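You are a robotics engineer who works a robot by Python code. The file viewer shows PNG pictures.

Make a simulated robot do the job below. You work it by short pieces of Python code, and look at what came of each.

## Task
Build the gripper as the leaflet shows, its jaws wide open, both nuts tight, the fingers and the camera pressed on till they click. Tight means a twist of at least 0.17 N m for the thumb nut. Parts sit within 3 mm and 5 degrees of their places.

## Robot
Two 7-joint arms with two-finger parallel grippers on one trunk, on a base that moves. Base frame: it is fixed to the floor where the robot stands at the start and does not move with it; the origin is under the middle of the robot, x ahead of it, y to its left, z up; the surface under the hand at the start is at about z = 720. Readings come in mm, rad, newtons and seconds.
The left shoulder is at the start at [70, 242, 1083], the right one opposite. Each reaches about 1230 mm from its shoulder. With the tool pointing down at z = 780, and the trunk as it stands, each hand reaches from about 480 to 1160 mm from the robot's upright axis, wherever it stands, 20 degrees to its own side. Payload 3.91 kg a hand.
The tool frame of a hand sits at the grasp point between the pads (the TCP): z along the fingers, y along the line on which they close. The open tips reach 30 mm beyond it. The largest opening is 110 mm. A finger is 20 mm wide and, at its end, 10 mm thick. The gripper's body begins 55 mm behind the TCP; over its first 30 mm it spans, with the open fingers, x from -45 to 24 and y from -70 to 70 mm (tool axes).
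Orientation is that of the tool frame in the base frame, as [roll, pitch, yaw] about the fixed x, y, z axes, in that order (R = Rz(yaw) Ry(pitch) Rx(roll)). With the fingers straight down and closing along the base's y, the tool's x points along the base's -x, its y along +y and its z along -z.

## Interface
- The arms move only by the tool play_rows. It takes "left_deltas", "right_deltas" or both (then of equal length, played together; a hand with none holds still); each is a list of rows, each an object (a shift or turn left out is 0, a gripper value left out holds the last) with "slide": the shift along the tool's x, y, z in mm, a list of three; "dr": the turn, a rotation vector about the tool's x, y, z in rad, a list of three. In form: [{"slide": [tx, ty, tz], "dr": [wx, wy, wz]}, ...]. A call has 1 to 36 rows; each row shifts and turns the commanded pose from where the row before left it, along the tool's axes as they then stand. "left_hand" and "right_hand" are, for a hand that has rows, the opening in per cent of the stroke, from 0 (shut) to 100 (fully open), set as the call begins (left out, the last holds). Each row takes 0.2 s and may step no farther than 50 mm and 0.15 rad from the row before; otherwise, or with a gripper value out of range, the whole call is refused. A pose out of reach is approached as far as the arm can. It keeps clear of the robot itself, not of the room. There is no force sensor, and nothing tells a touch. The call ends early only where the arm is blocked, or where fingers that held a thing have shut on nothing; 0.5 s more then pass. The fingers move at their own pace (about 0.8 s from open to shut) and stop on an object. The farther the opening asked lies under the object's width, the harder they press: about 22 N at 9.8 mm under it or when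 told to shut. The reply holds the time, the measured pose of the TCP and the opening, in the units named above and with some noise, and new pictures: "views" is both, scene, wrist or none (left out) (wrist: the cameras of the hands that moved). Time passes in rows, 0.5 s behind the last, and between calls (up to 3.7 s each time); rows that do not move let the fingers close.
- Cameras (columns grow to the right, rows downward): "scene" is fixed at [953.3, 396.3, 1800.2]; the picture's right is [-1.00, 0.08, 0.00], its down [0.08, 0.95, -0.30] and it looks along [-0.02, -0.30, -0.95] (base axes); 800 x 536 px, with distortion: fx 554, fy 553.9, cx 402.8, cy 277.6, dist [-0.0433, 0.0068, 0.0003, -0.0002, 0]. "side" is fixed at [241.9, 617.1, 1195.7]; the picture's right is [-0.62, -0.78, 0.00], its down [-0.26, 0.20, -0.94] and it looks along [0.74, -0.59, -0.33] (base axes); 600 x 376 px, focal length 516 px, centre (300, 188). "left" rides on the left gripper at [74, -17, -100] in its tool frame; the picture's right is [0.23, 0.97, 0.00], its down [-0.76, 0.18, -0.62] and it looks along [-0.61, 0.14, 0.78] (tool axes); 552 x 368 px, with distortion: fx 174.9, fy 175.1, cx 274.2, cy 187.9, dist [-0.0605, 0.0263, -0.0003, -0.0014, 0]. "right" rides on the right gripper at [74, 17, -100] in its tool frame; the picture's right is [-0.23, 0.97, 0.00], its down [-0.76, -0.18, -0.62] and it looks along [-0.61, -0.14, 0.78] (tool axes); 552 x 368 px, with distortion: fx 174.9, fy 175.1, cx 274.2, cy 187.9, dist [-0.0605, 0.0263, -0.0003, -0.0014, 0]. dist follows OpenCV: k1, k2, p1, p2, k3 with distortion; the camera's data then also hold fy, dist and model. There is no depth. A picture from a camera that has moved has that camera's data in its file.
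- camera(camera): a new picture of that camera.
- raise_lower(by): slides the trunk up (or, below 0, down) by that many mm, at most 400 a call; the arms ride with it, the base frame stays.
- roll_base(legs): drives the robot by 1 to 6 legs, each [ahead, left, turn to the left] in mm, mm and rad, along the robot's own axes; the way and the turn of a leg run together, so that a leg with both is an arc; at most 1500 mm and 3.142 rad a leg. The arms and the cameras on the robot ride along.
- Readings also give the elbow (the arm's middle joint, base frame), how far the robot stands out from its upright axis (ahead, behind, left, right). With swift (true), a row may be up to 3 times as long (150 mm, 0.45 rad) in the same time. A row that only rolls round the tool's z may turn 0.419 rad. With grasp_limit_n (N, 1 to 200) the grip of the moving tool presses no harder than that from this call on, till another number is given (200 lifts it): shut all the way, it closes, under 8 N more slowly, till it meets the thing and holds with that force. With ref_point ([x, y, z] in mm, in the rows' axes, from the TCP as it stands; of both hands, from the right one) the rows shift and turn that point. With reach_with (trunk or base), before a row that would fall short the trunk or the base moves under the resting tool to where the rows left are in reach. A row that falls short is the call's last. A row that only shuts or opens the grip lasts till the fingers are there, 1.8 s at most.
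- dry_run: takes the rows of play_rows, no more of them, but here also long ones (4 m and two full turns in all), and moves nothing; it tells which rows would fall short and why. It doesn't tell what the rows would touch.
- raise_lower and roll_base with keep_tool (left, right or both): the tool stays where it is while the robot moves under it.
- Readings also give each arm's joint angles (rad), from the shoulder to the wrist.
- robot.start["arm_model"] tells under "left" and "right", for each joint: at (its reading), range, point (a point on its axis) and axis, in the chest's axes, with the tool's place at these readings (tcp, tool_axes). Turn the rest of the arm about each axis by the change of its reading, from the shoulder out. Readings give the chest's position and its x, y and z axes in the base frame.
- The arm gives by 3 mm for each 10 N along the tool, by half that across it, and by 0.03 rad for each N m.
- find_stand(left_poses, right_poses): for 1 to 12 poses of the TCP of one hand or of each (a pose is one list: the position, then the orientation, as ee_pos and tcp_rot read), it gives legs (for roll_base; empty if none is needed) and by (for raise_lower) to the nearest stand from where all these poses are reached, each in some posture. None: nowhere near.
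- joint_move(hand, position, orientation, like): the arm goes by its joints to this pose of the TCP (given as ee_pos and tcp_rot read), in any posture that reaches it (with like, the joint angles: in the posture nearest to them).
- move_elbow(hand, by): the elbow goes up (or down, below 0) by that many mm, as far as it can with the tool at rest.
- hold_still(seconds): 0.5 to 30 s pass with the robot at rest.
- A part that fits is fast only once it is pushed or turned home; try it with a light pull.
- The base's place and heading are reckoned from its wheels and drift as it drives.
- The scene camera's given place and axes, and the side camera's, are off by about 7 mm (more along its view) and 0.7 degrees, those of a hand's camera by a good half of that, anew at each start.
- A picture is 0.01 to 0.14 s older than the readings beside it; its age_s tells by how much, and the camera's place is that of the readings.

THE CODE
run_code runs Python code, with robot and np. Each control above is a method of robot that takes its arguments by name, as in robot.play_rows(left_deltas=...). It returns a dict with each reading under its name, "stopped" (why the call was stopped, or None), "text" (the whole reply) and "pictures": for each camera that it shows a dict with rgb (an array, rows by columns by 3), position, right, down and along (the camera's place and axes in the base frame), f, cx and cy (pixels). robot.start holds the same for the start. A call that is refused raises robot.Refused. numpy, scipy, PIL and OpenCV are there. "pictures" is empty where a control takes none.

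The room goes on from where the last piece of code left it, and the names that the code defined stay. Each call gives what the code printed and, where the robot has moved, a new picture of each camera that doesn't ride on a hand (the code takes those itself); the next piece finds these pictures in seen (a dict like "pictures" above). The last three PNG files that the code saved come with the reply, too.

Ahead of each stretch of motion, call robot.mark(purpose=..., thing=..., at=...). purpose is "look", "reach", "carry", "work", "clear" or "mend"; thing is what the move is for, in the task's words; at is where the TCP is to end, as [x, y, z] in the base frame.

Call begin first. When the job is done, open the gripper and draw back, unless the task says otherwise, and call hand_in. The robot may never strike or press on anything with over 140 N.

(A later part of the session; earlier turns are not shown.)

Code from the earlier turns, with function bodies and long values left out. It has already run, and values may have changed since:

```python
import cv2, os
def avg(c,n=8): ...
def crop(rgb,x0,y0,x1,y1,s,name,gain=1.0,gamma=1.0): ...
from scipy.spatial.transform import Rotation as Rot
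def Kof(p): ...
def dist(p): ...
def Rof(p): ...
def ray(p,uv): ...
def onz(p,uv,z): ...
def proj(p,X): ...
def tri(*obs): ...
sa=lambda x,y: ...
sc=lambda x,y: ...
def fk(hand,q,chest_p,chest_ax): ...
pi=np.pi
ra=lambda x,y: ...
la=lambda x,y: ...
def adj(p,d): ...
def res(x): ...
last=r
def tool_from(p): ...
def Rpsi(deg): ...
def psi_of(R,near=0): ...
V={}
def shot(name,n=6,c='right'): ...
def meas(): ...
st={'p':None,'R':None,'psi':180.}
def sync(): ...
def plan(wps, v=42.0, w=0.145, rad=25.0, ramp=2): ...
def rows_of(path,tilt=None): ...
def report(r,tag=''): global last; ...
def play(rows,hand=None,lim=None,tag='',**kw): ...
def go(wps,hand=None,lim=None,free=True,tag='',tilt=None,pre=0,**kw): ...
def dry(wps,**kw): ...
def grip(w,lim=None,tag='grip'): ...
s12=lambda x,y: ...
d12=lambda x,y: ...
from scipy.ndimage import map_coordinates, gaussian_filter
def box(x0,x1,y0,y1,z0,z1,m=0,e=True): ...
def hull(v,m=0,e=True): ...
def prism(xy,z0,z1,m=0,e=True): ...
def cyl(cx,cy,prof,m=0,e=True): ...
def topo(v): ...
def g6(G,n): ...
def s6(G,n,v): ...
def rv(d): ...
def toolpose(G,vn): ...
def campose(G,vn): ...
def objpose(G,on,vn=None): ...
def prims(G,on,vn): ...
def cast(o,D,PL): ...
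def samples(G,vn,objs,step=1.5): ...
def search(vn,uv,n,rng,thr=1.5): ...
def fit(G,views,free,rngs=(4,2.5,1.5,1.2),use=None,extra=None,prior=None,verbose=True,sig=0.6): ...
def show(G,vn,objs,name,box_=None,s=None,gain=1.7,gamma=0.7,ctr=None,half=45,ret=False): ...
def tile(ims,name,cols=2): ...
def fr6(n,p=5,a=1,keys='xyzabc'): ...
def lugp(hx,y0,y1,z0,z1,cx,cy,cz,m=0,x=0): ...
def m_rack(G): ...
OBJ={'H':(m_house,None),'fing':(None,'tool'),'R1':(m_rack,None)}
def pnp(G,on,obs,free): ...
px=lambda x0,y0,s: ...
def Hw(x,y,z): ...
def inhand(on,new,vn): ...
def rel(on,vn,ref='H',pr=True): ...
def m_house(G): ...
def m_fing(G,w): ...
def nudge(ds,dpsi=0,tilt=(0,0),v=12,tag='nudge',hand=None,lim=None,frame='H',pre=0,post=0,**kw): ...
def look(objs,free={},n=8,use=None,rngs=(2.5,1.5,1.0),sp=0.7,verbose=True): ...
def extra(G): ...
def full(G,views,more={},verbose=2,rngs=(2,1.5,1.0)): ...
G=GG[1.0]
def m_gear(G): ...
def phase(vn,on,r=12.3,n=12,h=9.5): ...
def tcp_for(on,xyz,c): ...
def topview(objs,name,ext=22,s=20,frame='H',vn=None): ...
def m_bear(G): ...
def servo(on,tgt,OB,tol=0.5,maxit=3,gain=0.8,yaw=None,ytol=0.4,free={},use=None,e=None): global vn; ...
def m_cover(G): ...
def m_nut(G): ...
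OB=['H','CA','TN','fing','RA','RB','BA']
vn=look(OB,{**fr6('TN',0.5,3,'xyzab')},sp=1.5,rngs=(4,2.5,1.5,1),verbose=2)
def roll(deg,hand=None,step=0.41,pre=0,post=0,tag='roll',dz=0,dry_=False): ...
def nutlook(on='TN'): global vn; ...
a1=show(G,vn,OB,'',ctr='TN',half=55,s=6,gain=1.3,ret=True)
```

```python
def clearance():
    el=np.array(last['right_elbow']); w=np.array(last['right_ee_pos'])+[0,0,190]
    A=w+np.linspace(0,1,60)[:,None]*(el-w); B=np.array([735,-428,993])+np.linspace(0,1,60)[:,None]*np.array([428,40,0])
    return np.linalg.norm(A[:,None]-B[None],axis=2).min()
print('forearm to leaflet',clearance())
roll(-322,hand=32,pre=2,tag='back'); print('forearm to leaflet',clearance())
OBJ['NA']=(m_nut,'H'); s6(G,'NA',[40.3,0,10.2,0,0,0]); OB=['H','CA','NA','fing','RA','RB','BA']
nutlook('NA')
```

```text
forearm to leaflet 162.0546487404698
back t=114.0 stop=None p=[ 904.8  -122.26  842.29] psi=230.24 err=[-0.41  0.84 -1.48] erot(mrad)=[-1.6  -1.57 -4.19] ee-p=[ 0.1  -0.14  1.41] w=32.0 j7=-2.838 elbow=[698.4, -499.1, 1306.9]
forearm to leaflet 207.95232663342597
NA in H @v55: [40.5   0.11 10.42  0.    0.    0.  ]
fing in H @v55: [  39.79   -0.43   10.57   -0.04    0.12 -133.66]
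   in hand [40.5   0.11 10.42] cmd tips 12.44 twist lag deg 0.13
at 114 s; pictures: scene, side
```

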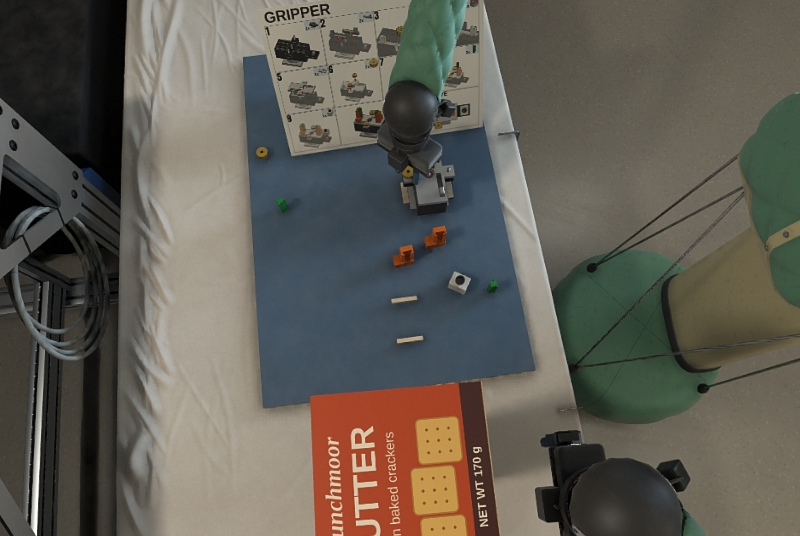

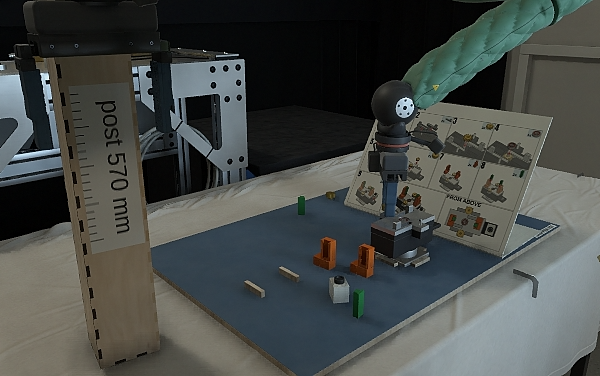

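```python
def nutlook(on):
    global vn
    G[on+'.x']=np.sign(G[on+'.x'])*40.3; G[on+'.y']=0.1
    vn=look(OB,{on+'.z':2,on+'.x':.15,on+'.y':.15},sp=1.5,rngs=(4,2.5,1.5,1),verbose=False); f=rel('fing',vn,pr=False)
    print('   nut',g6(G,on)[:3],'tips',f[:3],'twist lag deg %.2f'%((f[5]+G['H.c']-st['psi']+180)%360-180),'view dev',g6(G,vn))
roll(322,hand=0,pre=2,tag='stroke2'); nutlook('NA')
roll(-322,hand=32,pre=2,tag='back'); nutlook('NA')
roll(322,hand=0,pre=2,tag='stroke3'); nutlook('NA')
show(G,vn,OB,'a.png',(170,40,390,225),4,gain=1.5)
```

```text
stroke2 t=118.2 stop=None p=[ 906.22 -120.99  842.9 ] psi=-91.89 err=[ 1.    2.1  -0.86] erot(mrad)=[ 0.9  -1.19 -2.01] ee-p=[-0.62 -1.41  0.1 ] w=23.7 j7=2.74 elbow=[666.7, -531.1, 1216.9]
   nut [40.49  0.03  9.71] tips [40.78 -0.77 10.77] twist lag deg 0.40 view dev [ 0.21 -1.24 -0.81 -0.02 -0.07  0.29]
back t=122.5 stop=None p=[ 904.5  -120.94  842.68] psi=230.24 err=[-0.71  2.15 -1.08] erot(mrad)=[ 0.73 -5.01 -4.24] ee-p=[ 0.4  -0.66  1.32] w=31.5 j7=-2.833 elbow=[696.4, -500.0, 1307.9]
   nut [40.37 -0.    9.96] tips [40.17  0.28 10.91] twist lag deg 0.64 view dev [ 1.18 -0.33 -0.45 -0.07 -0.03  0.4 ]
stroke3 t=126.7 stop=None p=[ 905.12 -121.1   841.26] psi=-92.22 err=[-0.1   1.99 -2.51] erot(mrad)=[1.83 3.72 3.76] ee-p=[ 1.08 -1.9   0.74] w=23.9 j7=2.744 elbow=[664.7, -528.8, 1215.2]
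   nut [40.49  0.02  8.97] tips [40.78 -1.48 10.11] twist lag deg 0.18 view dev [ 1.33 -1.73  0.18  0.04 -0.08  0.4 ]
a.png v58 origin 170 40 scale 4
at 127 s; pictures: scene, side, a.png
```

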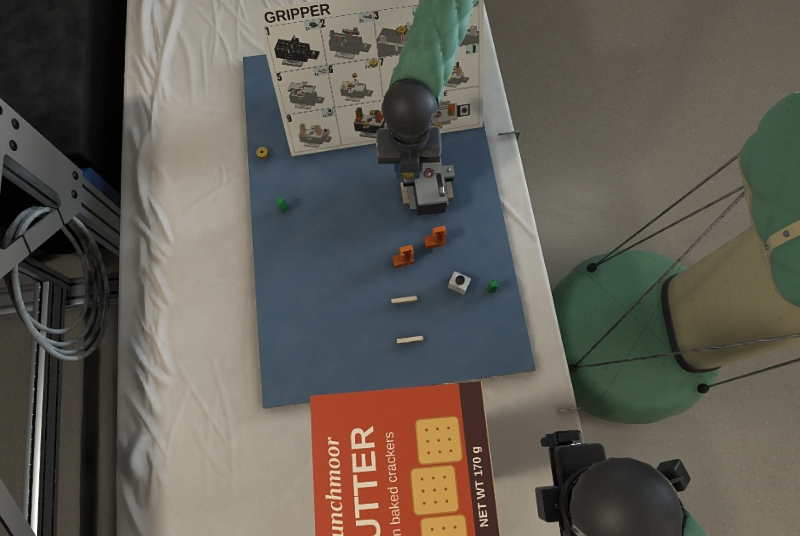

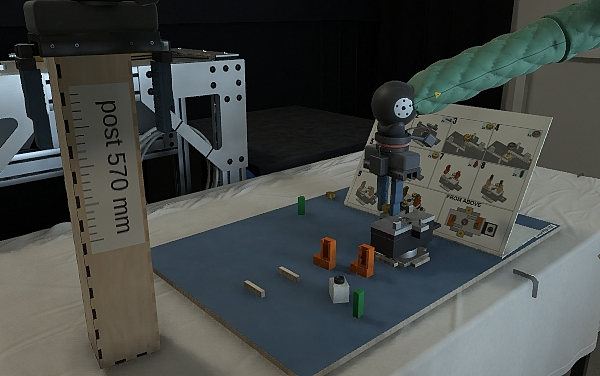

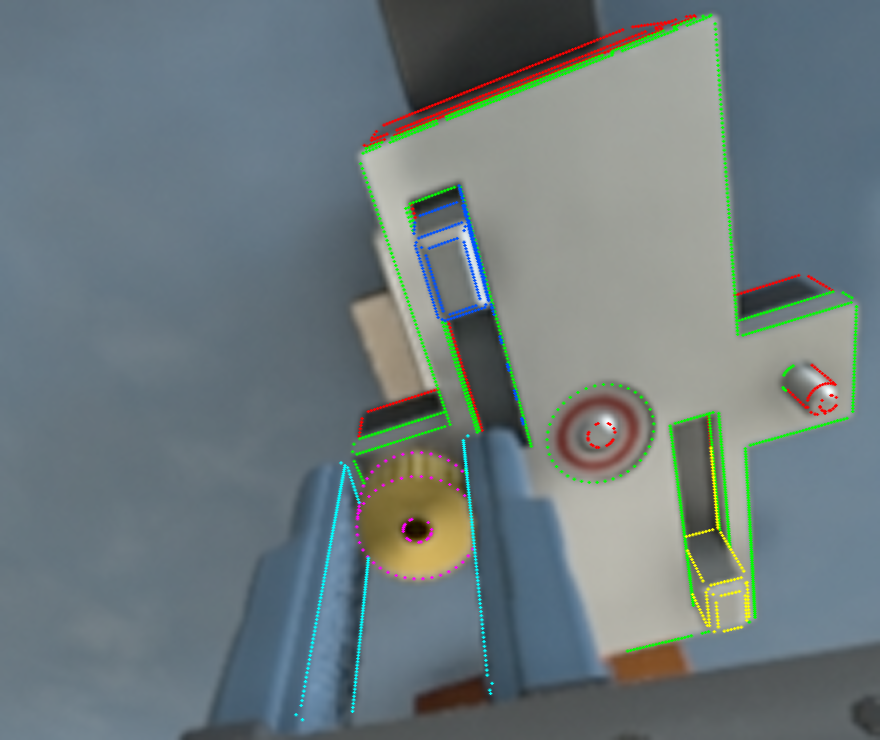

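```python
roll(-322,hand=32,pre=2,tag='back'); nutlook('NA')
roll(322,hand=0,pre=2,tag='stroke4'); nutlook('NA'); print(last['right_tcp_rot'],np.radians(st['psi']))
show(G,vn,[],'a.png',ctr='NA',half=40,s=7,gain=1.5)
```

```text
back t=131.0 stop=None p=[ 905.52 -121.14  843.78] psi=229.98 err=[0.31 1.96 0.01] erot(mrad)=[-2.92 -1.7   0.35] ee-p=[-0.22 -0.16  0.42] w=31.4 j7=-2.836 elbow=[700.7, -501.0, 1306.5]
   nut [40.38 -0.    9.05] tips [40.1  -0.29 11.37] twist lag deg 0.12 view dev [ 0.28 -0.72 -1.08 -0.02 -0.03  0.14]
stroke4 t=135.1 stop=None p=[ 905.17 -121.22  842.61] psi=-92.37 err=[-0.04  1.87 -1.15] erot(mrad)=[2.25 0.35 6.49] ee-p=[ 0.03 -1.38 -0.01] w=24.2 j7=2.747 elbow=[666.5, -533.6, 1217.3]
   nut [40.58 -0.01  7.72] tips [40.9  -1.19 10.9 ] twist lag deg 0.12 view dev [ 1.36 -1.4  -0.39  0.02 -0.08  0.49]
[-3.139, 0.001, -1.613] -1.6057029118347832
a.png v60 origin 233 121 scale 7
at 135 s; pictures: scene, side, a.png
```

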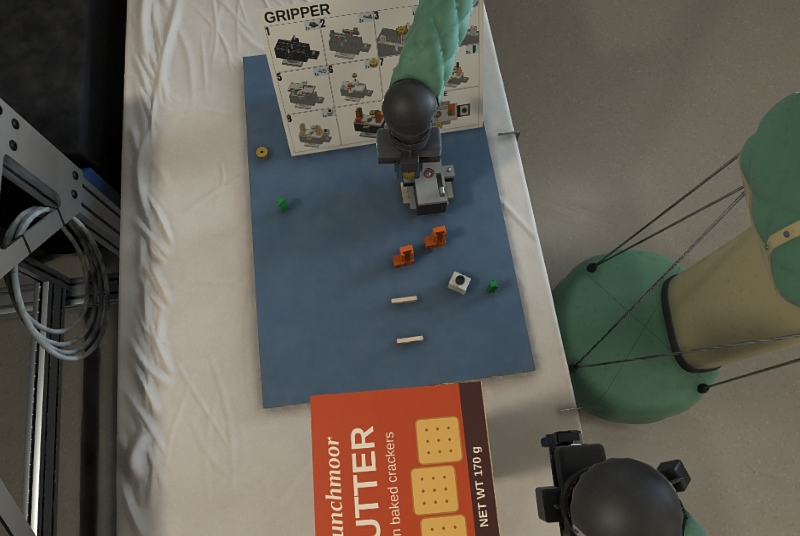

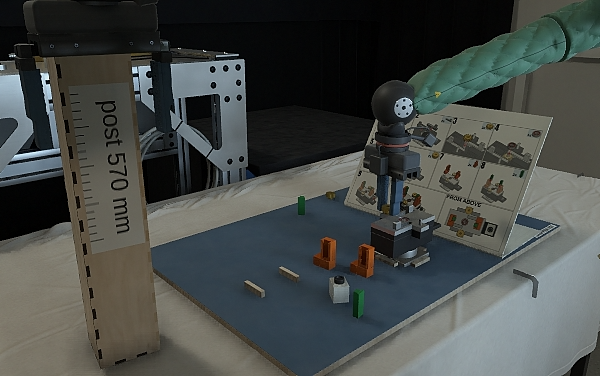

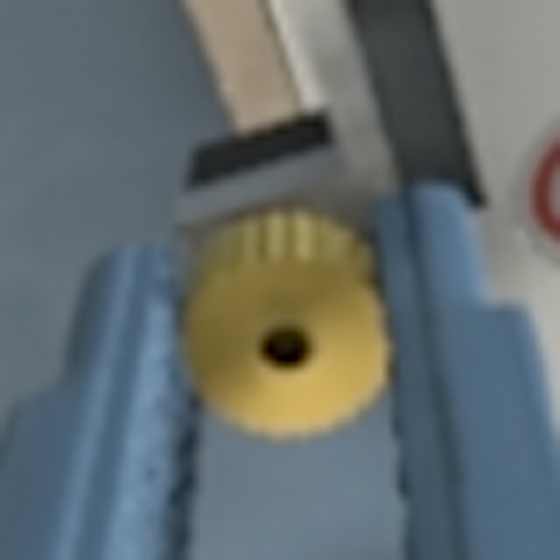

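```python
def knurl(vn,on,N=None):
    p,_=objpose(G,on,vn); c=campose(G,vn); tp,tR=toolpose(G,vn); a0=np.arctan2(tR[1,0],tR[0,0])
    a=np.radians(np.linspace(-68,42,111)); I=0
    for z in(8,10,12):
        uv=proj(c,p+np.c_[12.3*np.cos(a+a0),12.3*np.sin(a+a0),a*0+z]); I=I+map_coordinates(V[vn]['f32'][...,:2].mean(-1),uv[:,::-1].T,order=3)/3
    I=I/gaussian_filter(I,9)-1; w=np.hanning(len(a))
    b=np.linspace(0,2*pi,360,endpoint=False); uv=proj(c,p+np.c_[12.3*np.cos(b+a0),12.3*np.sin(b+a0),b*0+G['n.h']]); J=map_coordinates(V[vn]['f32'][...,0]-V[vn]['f32'][...,2]*.5,uv[:,::-1].T,order=3); J=J-gaussian_filter(J,8,mode='wrap')
    out=[]
    for n in([N] if N else range(16,34,2)):
        z=(I*w*np.exp(1j*n*a)).sum()/w.sum(); z2=(J*np.exp(1j*n*b)).mean(); out.append((n,round(abs(z),3),round(np.degrees(np.angle(z))/n,1),round(abs(z2),2),round(np.degrees(np.angle(z2))/n,1)))
    return [tuple(float(x) for x in o) for o in out]
print(knurl(vn,'NA')); print(knurl('v46','N1'))
roll(-322,hand=32,pre=2,tag='back'); nutlook('NA'); print(knurl(vn,'NA',24)); ims=[show(G,vn,[],'',ctr='NA',half=26,s=7,gain=1.5,ret=True)]
for k,d in enumerate([97.5,67.5]):
    roll(d,hand=0 if k==0 else None,pre=2 if k==0 else 0,tag='stroke5',step=0.35); nutlook('NA'); print(knurl(vn,'NA',24)); ims.append(show(G,vn,[],'',ctr='NA',half=26,s=7,gain=1.5,ret=True))
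    lag=(rel('fing',vn,pr=False)[5]+G['H.c']-st['psi']+180)%360-180
    if lag>0.8: break
tile(ims,'a.png',4)
```

```text
[(16.0, 0.011, 0.4, 0.28, 6.7), (18.0, 0.026, -3.6, 0.17, -2.0), (20.0, 0.047, -5.2, 0.02, -1.5), (22.0, 0.059, -6.1, 0.36, -6.8), (24.0, 0.058, -6.4, 0.63, -5.6), (26.0, 0.049, -6.4, 0.33, -6.2), (28.0, 0.037, 6.4, 0.17, 4.8), (30.0, 0.024, 5.4, 0.11, 5.9), (32.0, 0.01, 4.5, 0.1, 3.1)]
[(16.0, 0.019, 10.4, 0.09, -9.3), (18.0, 0.025, 8.0, 0.34, 6.2), (20.0, 0.032, 5.6, 0.09, 7.1), (22.0, 0.036, 3.5, 0.13, 2.5), (24.0, 0.035, 1.6, 1.79, -2.7), (26.0, 0.03, -0.1, 0.19, -1.9), (28.0, 0.022, -1.7, 0.1, -4.0), (30.0, 0.015, -3.0, 0.08, -5.4), (32.0, 0.008, -3.8, 0.06, -5.4)]
back t=139.3 stop=None p=[ 905.02 -123.13  843.72] psi=230.14 err=[-0.2  -0.04 -0.04] erot(mrad)=[-1.48 -1.99 -2.52] ee-p=[-0.62  1.53  0.68] w=32.0 j7=-2.838 elbow=[696.9, -499.2, 1304.6]
   nut [40.38  0.    8.2 ] tips [39.69 -0.59 12.08] twist lag deg 0.17 view dev [ 0.36  0.95 -0.31 -0.   -0.02  0.03]
[(24.0, 0.042, -0.5, 1.85, 4.0)]
stroke5 t=141.5 stop=None p=[ 905.03 -121.37  844.51] psi=132.33 err=[-0.18  1.73  0.74] erot(mrad)=[-1.9   2.19  2.98] ee-p=[ 0.57  1.17 -0.61] w=24.0 j7=-1.145 elbow=[689.6, -507.7, 1282.3]
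   nut [40.35  0.08  8.12] tips [39.69  0.75 12.4 ] twist lag deg 0.39 view dev [ 0.3   0.45 -0.78  0.12  0.04  0.56]
[(24.0, 0.036, 5.9, 0.25, 5.6)]
stroke5 t=143.0 stop=None p=[ 906.15 -122.41  843.48] psi=64.64 err=[ 0.94  0.68 -0.28] erot(mrad)=[0.4  0.35 6.24] ee-p=[-0.95  0.41  0.32] w=23.7 j7=0.03 elbow=[684.9, -514.3, 1265.1]
   nut [40.36 -0.    6.8 ] tips [39.91 -0.54 11.07] twist lag deg -0.00 view dev [-0.5   0.31 -1.09  0.1   0.07  0.36]
[(24.0, 0.008, 3.0, 0.49, -2.0)]
at 143 s; pictures: scene, side, a.png
```

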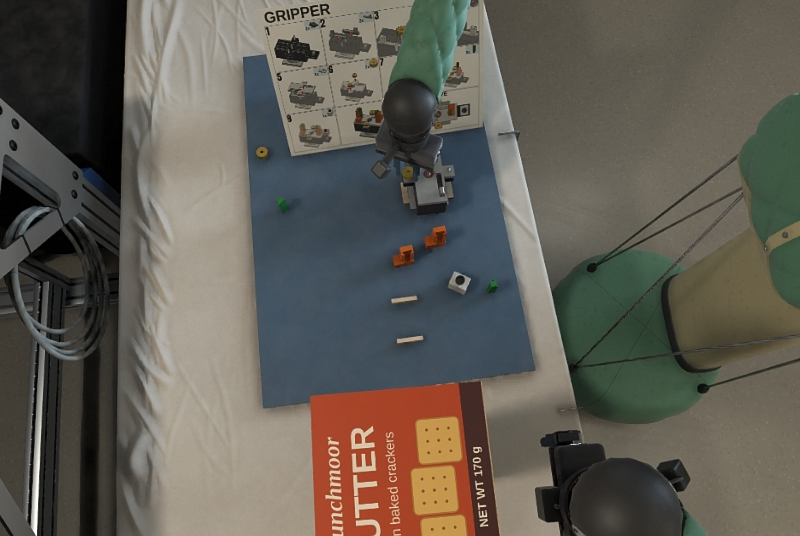

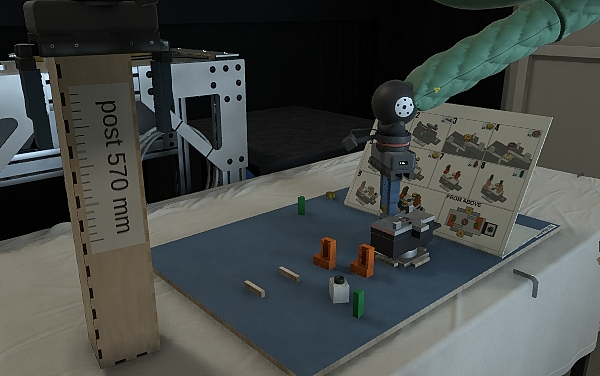

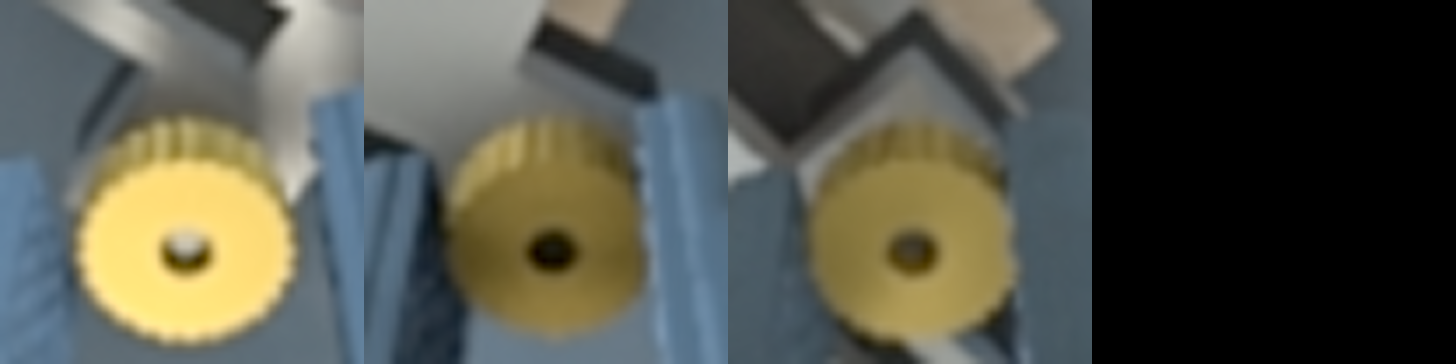

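```python
def knurl2(vn,on,z=None,img=False):
    g=dict(G); 
    if z is not None: g[on+'.z']=z
    fit(g,{vn:[on,'fing']},{on+'.x':1,on+'.y':1},rngs=(2,1.2,1),use=[on],verbose=False)
    p,_=objpose(g,on,vn); c=campose(g,vn); tp,tR=toolpose(g,vn); a0=np.arctan2(tR[1,0],tR[0,0])
    b=np.radians(np.arange(360)); r=np.linspace(10.6,14.2,19)
    X=p+np.stack([r[:,None]*np.cos(b+a0),r[:,None]*np.sin(b+a0),np.full((19,360),G['n.h'])],-1); uv=proj(c,X.reshape(-1,3))
    f=V[vn]['f32']; J=np.stack([map_coordinates(f[...,k],uv[:,::-1].T,order=3).reshape(19,360) for k in range(3)],-1)
    con=gaussian_filter(J[:3].mean(0)-J[-3:].mean(0),(8,0),mode='wrap'); m=J[5:14].mean(0); m=m-gaussian_filter(m,(7,0),mode='wrap')
    s=(m*con).sum(1); w=((np.degrees(b)>110)&(np.degrees(b)<250))*1.0; w=gaussian_filter(w,8)
    zc=(s*w*np.exp(24j*b)).sum()/((con**2).sum(1)*w).sum()
    if img:
        zz=np.linspace(4,15.2,30); a=np.radians(np.arange(-90,60,.5)); X=p+np.stack([np.tile(12.3*np.cos(a+a0),(30,1)),np.tile(12.3*np.sin(a+a0),(30,1)),np.tile(zz[:,None],(1,300))],-1); uv=proj(c,X.reshape(-1,3))
        K=np.stack([map_coordinates(f[...,k],uv[:,::-1].T,order=3).reshape(30,300) for k in range(3)],-1)
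        A=np.hstack([cv2.resize(K,(750,75),interpolation=cv2.INTER_CUBIC),cv2.resize(J[:,90:270],(720,75),interpolation=cv2.INTER_CUBIC)]); return np.clip(A/A.max()*255,0,255).astype(np.uint8)
    return round(abs(zc),3),round(np.degrees(np.angle(zc))/24,1),round(np.degrees(np.angle(zc*np.exp(24j*a0)))/24,1)
L_=[('v52',11.1),('v53',10.6),('v54',10.3),('v55',10.3),('v56',9.7),('v57',9.7),('v58',9),('v59',9),('v60',8),('v61',8),('v62',7.8),('v63',7.5)]
for v,z in L_: print(v,round(psi_of(V[v]['tool'][1],60),1),'amp, phase in hand, phase in world',*knurl2(v,'NA',z))
tile([knurl2(v,'NA',z,True) for v,z in L_],'a.png',1)
```

```text
v52 227.8 amp, phase in hand, phase in world 0.025 -3.3 -0.5
v53 88.0 amp, phase in hand, phase in world 0.019 -3.2 -4.9
v54 -91.8 amp, phase in hand, phase in world 0.02 -3.4 -5.1
v55 230.2 amp, phase in hand, phase in world 0.029 5.2 -4.6
v56 -91.9 amp, phase in hand, phase in world 0.019 -3.3 -4.9
v57 230.2 amp, phase in hand, phase in world 0.028 4.7 -4.6
v58 -92.2 amp, phase in hand, phase in world 0.017 3.6 1.8
v59 230.0 amp, phase in hand, phase in world 0.029 -3.4 1.7
v60 -92.4 amp, phase in hand, phase in world 0.02 -4.0 -5.9
v61 230.1 amp, phase in hand, phase in world 0.029 4.5 -5.4
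v62 132.3 amp, phase in hand, phase in world 0.003 3.7 1.6
v63 64.6 amp, phase in hand, phase in world 0.024 -1.9 3.1
at 143 s; pictures: a.png
```

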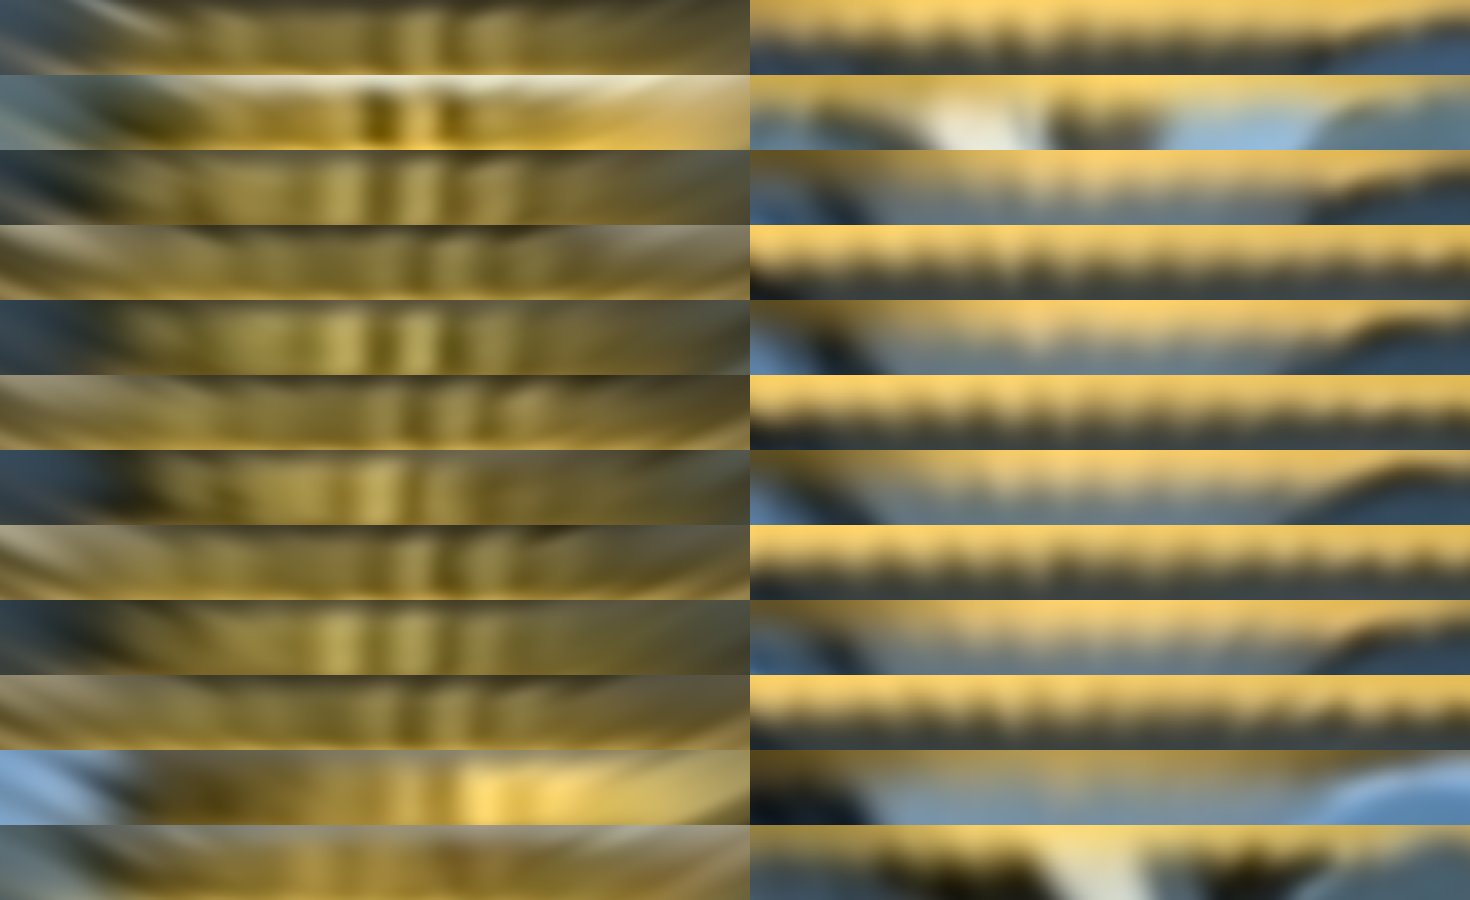

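```python
vs=[]
for d in (112.5,37.5):
    roll(d,tag='stroke5',step=0.35); G['NA.z']=7.5; nutlook('NA'); print(vn,'amp, in hand, in world',*knurl2(vn,'NA',7.4)); vs.append(vn)
tile([knurl2(v,'NA',7.4,True) for v in vs],'a.png',1)
```

```text
stroke5 t=144.7 stop=None p=[ 905.2  -120.48  844.63] psi=-47.59 err=[-0.02  2.62  0.87] erot(mrad)=[ 1.72 -0.01  1.64] ee-p=[-0.4  -1.02  0.37] w=24.0 j7=1.976 elbow=[671.7, -529.3, 1234.3]
   nut [40.57  0.19  6.  ] tips [40.86  0.18 11.92] twist lag deg 0.47 view dev [ 1.3  -0.88 -1.38  0.1   0.06  0.56]
v64 amp, in hand, in world 0.022 3.8 1.8
stroke5 t=145.7 stop=None p=[ 907.   -120.14  844.9 ] psi=-84.93 err=[1.78 2.96 1.13] erot(mrad)=[ 4.93  1.19 -1.18] ee-p=[-1.9  -1.36  0.  ] w=23.6 j7=2.621 elbow=[668.6, -525.4, 1221.9]
   nut [40.56  0.03  7.22] tips [41.13 -0.13 12.61] twist lag deg 0.62 view dev [-0.4  -1.4  -0.97  0.03 -0.1   0.55]
v65 amp, in hand, in world 0.015 -3.6 2.0
at 146 s; pictures: scene, side, a.png
```

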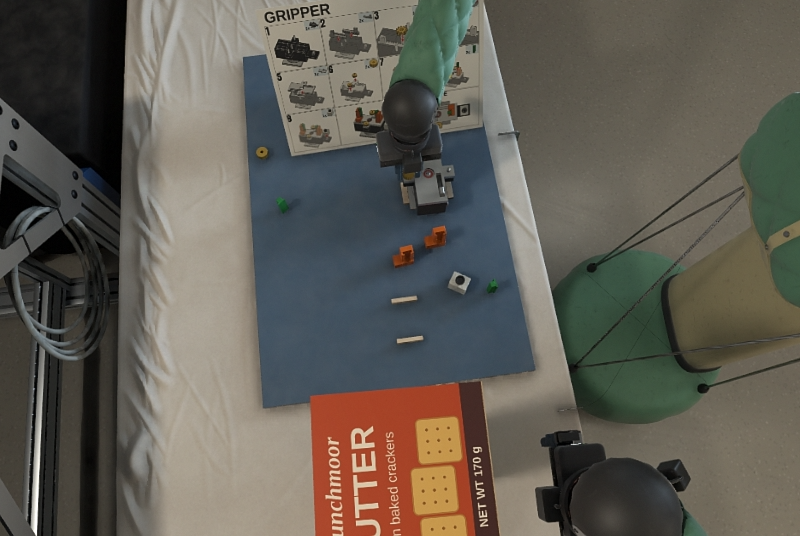

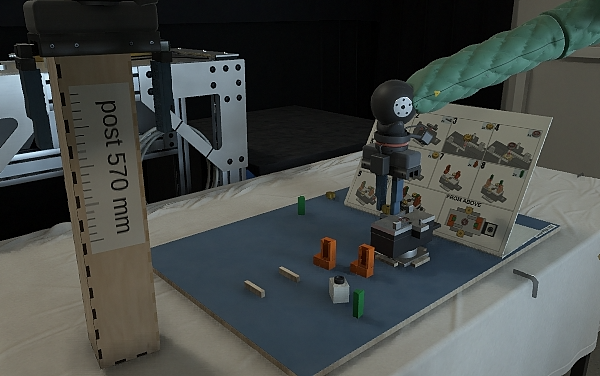

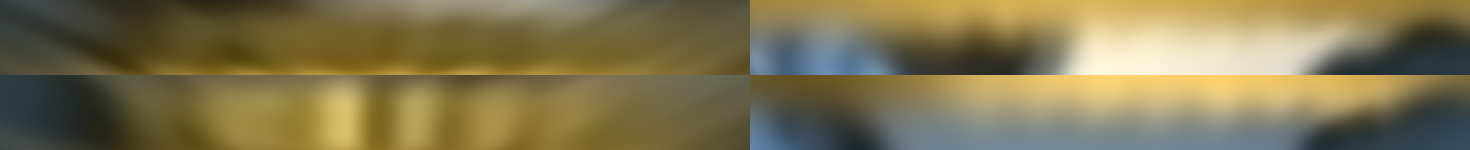

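```python
def yaws():
    return np.array([rel('fing',vn,pr=False)[5],psi_of(V[vn]['tool'][1],st['psi']),np.degrees(last['right_tcp_rot'][2]),-np.degrees(last['right_joint angles'][6])])
y0=yaws()
roll(4.5,step=0.02,tag='snug'); G['NA.z']=7.3; nutlook('NA'); print(*knurl2(vn,'NA',7.4)); y1=yaws()
robot.mark(purpose="clear",thing="first thumb nut",at=[905,-122,890])
grip(36,tag='open'); G['NA.z']=7.3; nutlook('NA'); print(*knurl2(vn,'NA',7.4)); y2=yaws()
print('turned',y1-y0,'spring-back deg',y2-y1,'=> N m',np.radians(y1-y2)/0.03)
```

```text
snug t=146.9 stop=None p=[ 905.71 -119.83  843.38] psi=-88.91 err=[ 0.49  3.26 -0.38] erot(mrad)=[  4.14  -1.51 -10.22] ee-p=[-0.61 -1.57  1.42] w=23.6 j7=2.691 elbow=[666.8, -530.8, 1222.0]
   nut [40.6   0.    7.27] tips [41.17  0.16 12.42] twist lag deg 1.06 view dev [ 0.94 -1.49  0.36  0.03 -0.09  0.48]
0.018 1.2 2.8
open t=147.6 stop=None p=[ 905.54 -121.09  844.28] psi=-89.62 err=[0.33 2.   0.52] erot(mrad)=[ 2.38 -1.93  2.08] ee-p=[-0.64 -1.11 -1.48] w=35.7 j7=2.7 elbow=[666.1, -531.2, 1216.8]
   nut [40.45  0.08  7.54] tips [40.49 -1.02 10.21] twist lag deg 0.32 view dev [ 0.57 -1.47 -2.75  0.04 -0.06  0.44]
0.023 1.0 1.8
turned [-4.06 -3.98 -4.07 -4.01] spring-back deg [-0.74 -0.7  -0.63 -0.52] => N m [0.43 0.41 0.37 0.3 ]
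at 148 s; pictures: scene, side
```

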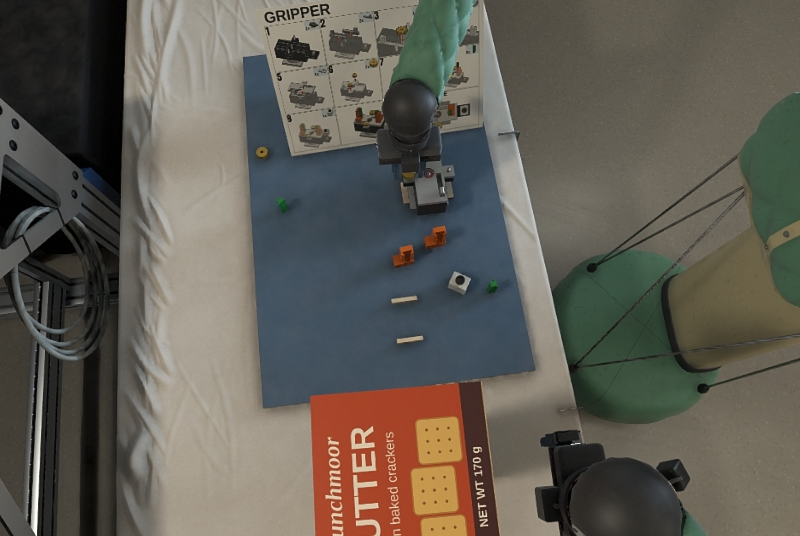

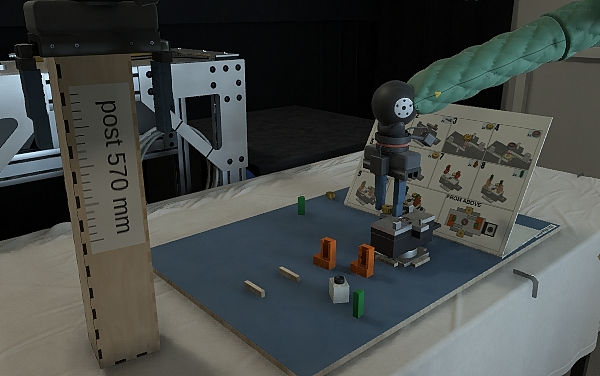

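```python
fit(G,{'v28':['N2','fing'],'v29':['N2','fing']},fr6('N2',3,1,'xy'),use=['N2'],rngs=(4,2.5,1.5))
robot.mark(purpose="reach",thing="second thumb nut",at=[1210,-234,764.5])
p=st['p']; W=[((p[0],p[1],885),st['psi']+5),((1209.8,-234,860),40),((1209.8,-234,787),45)]
dry(W,ramp=3)
go(W,tag='toNut2',free=False,ramp=3); print(clearance())
vn=look(['N2','fing'],{**fr6('N2',3,2,'xy')},sp=0.5,rngs=(5,3,1.5,1)); e=rel('fing',vn,'N2'); vN0=vn
show(G,vn,['N2','fing'],'a.png',ctr='N2',half=30,s=9,gain=1.3)
```

```text
v28/N2:58,0.23 v29/N2:17,0.26
N2.x=1210.42±0.16  N2.y=-234.14±0.13
21 every row is in reach
toNut2[21] t=152.2 stop=None p=[1211.08 -234.56  787.3 ] psi=45.02 err=[ 1.28 -0.56  0.3 ] erot(mrad)=[ 5.21 -1.51 -0.37] ee-p=[0.62 1.46 1.5 ] w=35.7 j7=-0.375 elbow=[762.8, -385.6, 1173.4]
123.31262964860171
v68/N2:70,0.19 v68/fing:95,0.40
v68.x=0.02±0.49  v68.y=0.01±0.49  v68.z=0.22±0.45  v68.a=-0.00±0.08  v68.b=0.00±0.08  v68.c=0.00±0.08  N2.x=1209.74±0.54  N2.y=-234.63±0.52
fing in N2 @v68: [ 1.22  0.16 26.62  0.3   0.09 45.02]
a.png v68 origin 243 119 scale 9
at 152 s; pictures: scene, side, a.png
```

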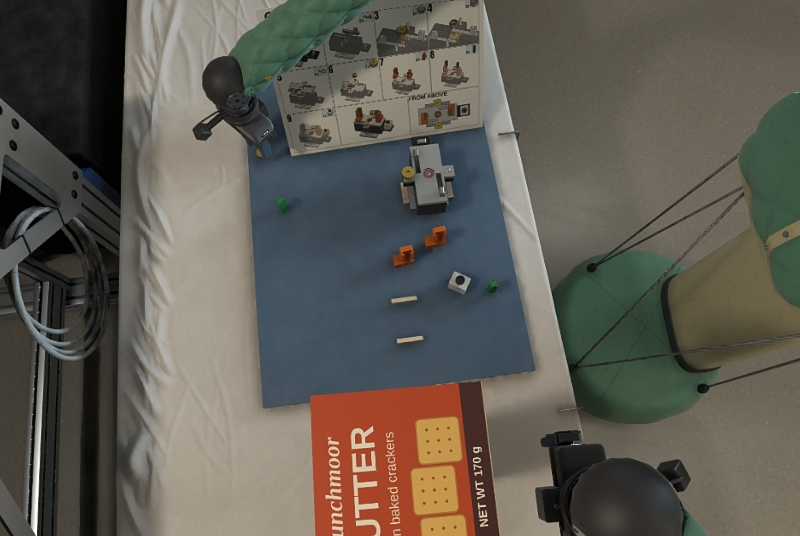

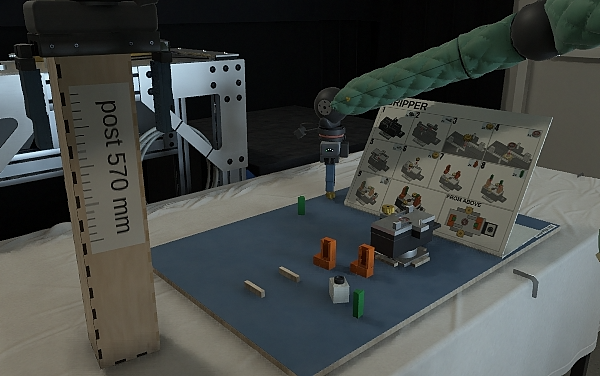

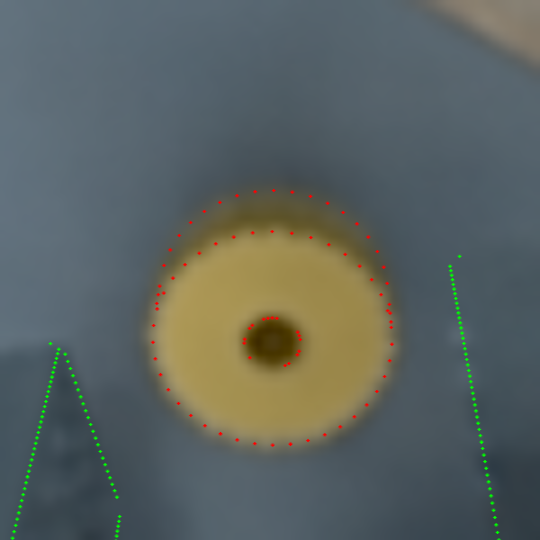

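```python
nudge([[-0.8,-0.1,-3],[-0.8,-0.1,-23]],0,v=11,frame='N2',post=1,hand=32)
vn=look(['N2','fing'],sp=1.0,verbose=False); e=rel('fing',vn,'N2')
inhand('N2','TN',vn); G['TN.y']=-0.2; G['TN.a']=G['TN.b']=G['TN.c']=0
assert abs(G['TN.x'])<1.6 and 1<e[2]<6
grip(0); assert 22<last['right_gripper_width']<27
G['H.c']-=0.35; G['H.x']-=0.4; G['H.y']+=0.6
tg,ps_=tcp_for('TN',(-40.1,-0.8,25),232-G['H.c']); print(tg,ps_)
robot.mark(purpose="carry",thing="second thumb nut",at=[float(x) for x in tg-[0,0,14]])
p=st['p']
go([((p[0],p[1]+10,870),55),((tg[0]+20,tg[1]-5,885),222),((tg[0],tg[1],880),232),(tg,232)],tag='over',free=False,ramp=3,rad=20)
OB=['H','CA','TN','fing','RA','RB','BA','NA']
vn=look(OB,{**fr6('TN',0.7,1,'xy'),'TN.z':.7,**fr6('CA',0.5,0.3,'xyc')},rngs=(4,2.5,1.5,1),sp=1.2); rel('TN',vn)
show(G,vn,OB,'b.png',(170,60,390,225),5,gain=1.5)
```

```text
nudge[4] t=153.4 stop=None p=[1208.35 -234.83  764.13] psi=45.02 err=[-0.65 -0.73  0.13] erot(mrad)=[-0.72  4.84 -0.38] ee-p=[ 0.85 -0.67  1.77] w=32.2 j7=-0.38 elbow=[764.6, -381.7, 1158.9]
fing in N2 @v69: [-0.93 -0.66  3.42 -0.04 -0.28 45.02]
TN [  1.11  -0.19  -3.42  -0.16   0.23 -45.02]
grip t=153.9 stop=None p=[1209.44 -233.84  763.09] psi=45.00 err=[ 0.44  0.26 -0.91] erot(mrad)=[-1.71  3.87 -0.06] ee-p=[-0.44 -0.66  0.51] w=23.9 j7=-0.382 elbow=[761.0, -381.3, 1156.6]
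[ 826.21 -125.99  859.75] 232.0
over[27] t=159.7 stop=None p=[ 828.22 -123.93  858.38] psi=231.64 err=[ 2.    2.06 -1.37] erot(mrad)=[-4.92 -3.51  6.24] ee-p=[-0.72 -0.47 -0.78] w=23.7 j7=-2.78 elbow=[643.9, -555.1, 1250.7]
v70/H:110,0.41 v70/CA:247,0.23 v70/TN:73,0.27 v70/fing:104,0.44 v70/RA:6,0.42 v70/RB:44,0.39
v70.x=-0.36±0.13  v70.y=0.07±0.15  v70.z=-1.03±0.22  v70.a=-0.02±0.07  v70.b=0.03±0.07  v70.c=0.04±0.07  TN.x=-0.16±0.29  TN.y=-0.23±0.13  TN.z=-3.26±0.49  CA.x=0.37±0.10  CA.y=0.39±0.15  CA.c=-0.18±0.12
TN in H @v70: [ -37.58    2.38   22.76   -0.3     0.16 -131.75]
b.png v70 origin 170 60 scale 5
at 160 s; pictures: scene, side, b.png
```

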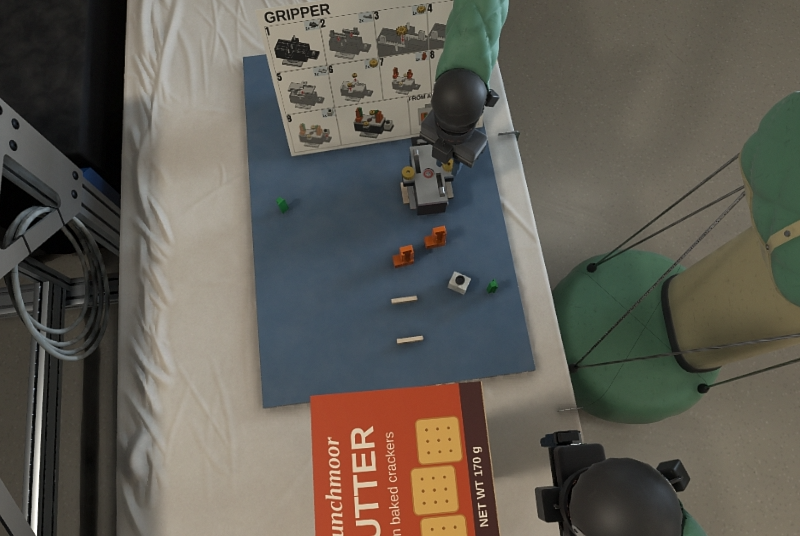

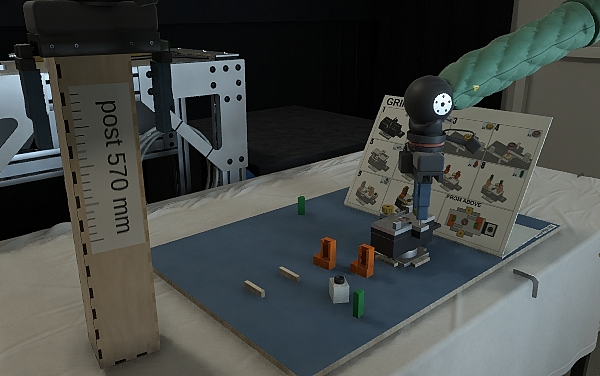

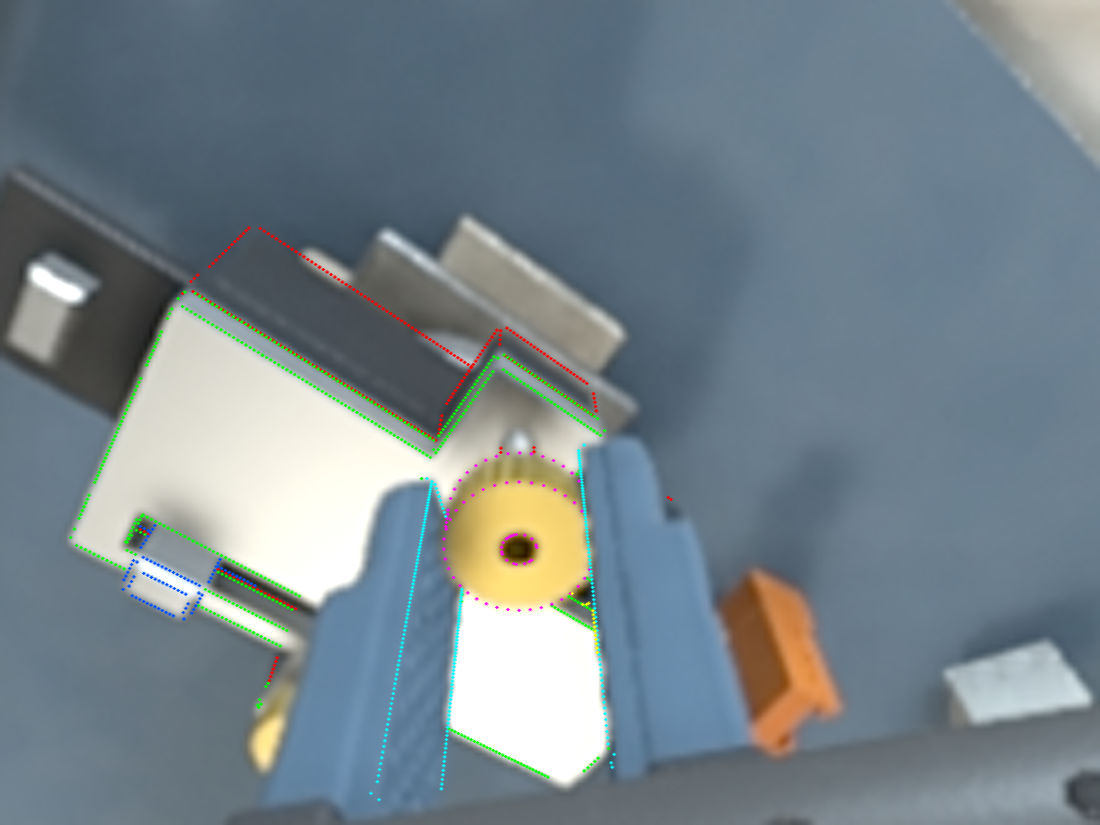

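```python
e,ok=servo('TN',(-40.0,0,22.5),OB,0.7,maxit=2,use=['H','CA','RB'],gain=0.8)
if np.hypot(e[0]+40.0,e[1])<1.1:
    d=(np.array([-40.0,0])-e[:2])*0.6
    nudge([[*d,-0.5],[*d,16-e[2]]],0.0,v=1.6,post=0)
    vn=look(OB,{**fr6('TN',0.7,5,'xyzab')},sp=1.5,rngs=(4,2.5,1.5,1),verbose=2); e=rel('TN',vn)
    if e[2]<17.8 and np.hypot(e[3],e[4])<3:
        nudge([0,0,8.0-e[2]],0.0,v=2.2,post=1)
        vn=look(OB,{**fr6('TN',0.7,5,'xyzab')},sp=1.5,rngs=(4,2.5,1.5,1),verbose=2); e=rel('TN',vn); rel('fing',vn); print('cmd tips',st['p'][2]-30-G['H.z'])
```

```text
nudge[3] t=160.8 stop=None p=[ 825.18 -126.43  859.61] psi=231.65 err=[0.79 1.56 0.08] erot(mrad)=[-3.06 -2.27  6.13] ee-p=[-0.78  0.83 -0.21] w=23.7 j7=-2.775 elbow=[643.1, -555.3, 1254.7]
TN in H @v71: [ -40.72    0.59   22.95   -0.18    0.12 -131.78]
nudge[1] t=161.5 stop=None p=[ 825.75 -124.87  858.44] psi=231.66 err=[ 0.76  3.57 -0.73] erot(mrad)=[-2.15 -2.41  5.94] ee-p=[-1.55 -0.33 -0.04] w=23.7 j7=-2.777 elbow=[642.8, -554.5, 1253.2]
TN in H @v72: [ -39.71    0.32   22.61   -0.12    0.12 -131.77]
nudge[6] t=162.8 stop=None p=[ 826.15 -125.24  854.1 ] psi=231.73 err=[1.32 3.4  1.53] erot(mrad)=[-2.25 -1.82  4.72] ee-p=[-2.85 -1.36  0.  ] w=23.7 j7=-2.777 elbow=[644.8, -553.8, 1252.2]
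v73/H:98,0.38 v73/CA:248,0.24 v73/TN:66,0.22 v73/fing:106,0.42 v73/RA:9,0.32 v73/RB:44,0.42
TN.x=-0.15±0.38  TN.y=-0.15±0.33  TN.z=-3.50±0.50  TN.a=0.17±1.30  TN.b=-0.47±1.01
TN in H @v73: [ -40.54   -0.05   18.15    0.03   -0.38 -131.7 ]
at 163 s; pictures: scene, side
```

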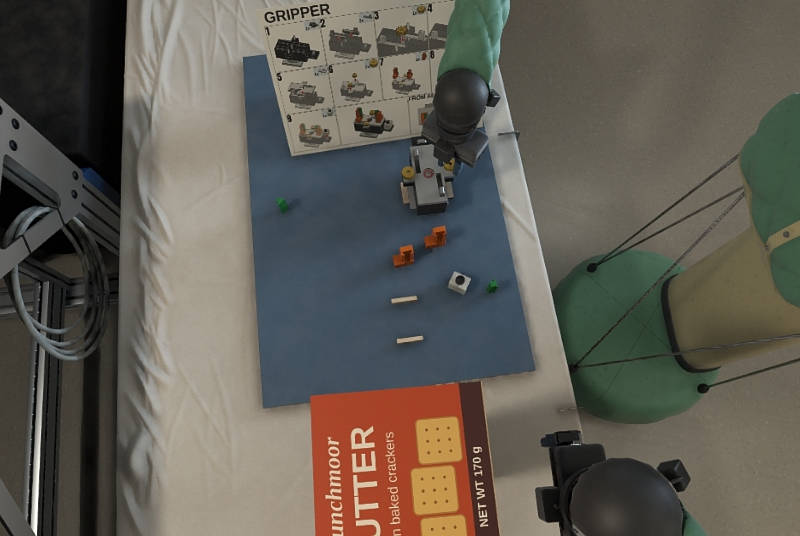

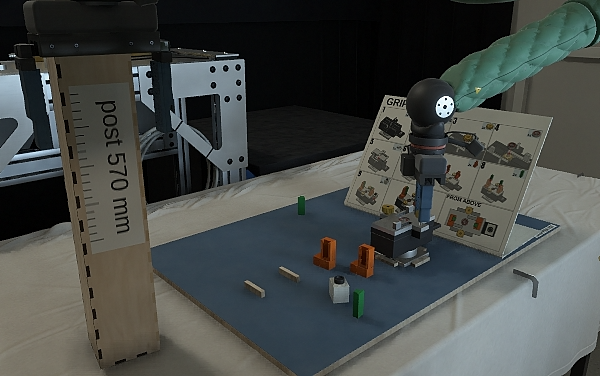

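```python
dz=12.6-(st['p'][2]-30-G['H.z']); print(dz)
nudge([[0.4,0.2,-0.3],[0.4,0.2,dz]],0.0,v=1.8,post=1)
vn=look(OB,{**fr6('TN',0.7,5,'xyzab')},sp=1.5,rngs=(4,2.5,1.5,1),verbose=2); e=rel('TN',vn); rel('fing',vn); print('cmd tips',st['p'][2]-30-G['H.z'])
```

```text
-8.642234754441029
nudge[6] t=164.3 stop=None p=[ 826.39 -125.96  846.76] psi=231.71 err=[1.17 2.45 2.83] erot(mrad)=[-2.67 -2.75  5.1 ] ee-p=[-1.39 -0.24 -1.06] w=23.7 j7=-2.777 elbow=[647.3, -551.1, 1248.7]
v74/H:112,0.46 v74/CA:267,0.32 v74/TN:68,0.28 v74/fing:98,0.47 v74/RA:10,0.41 v74/RB:42,0.39
TN.x=-0.11±0.38  TN.y=-0.06±0.33  TN.z=-3.63±0.51  TN.a=0.61±1.30  TN.b=-1.01±1.03
TN in H @v74: [ -38.94    0.63   10.35    0.38   -0.82 -131.85]
fing in H @v74: [ -38.97    0.48   13.98   -0.23    0.19 -131.85]
cmd tips 12.600000000000023
at 164 s; pictures: scene, side
```

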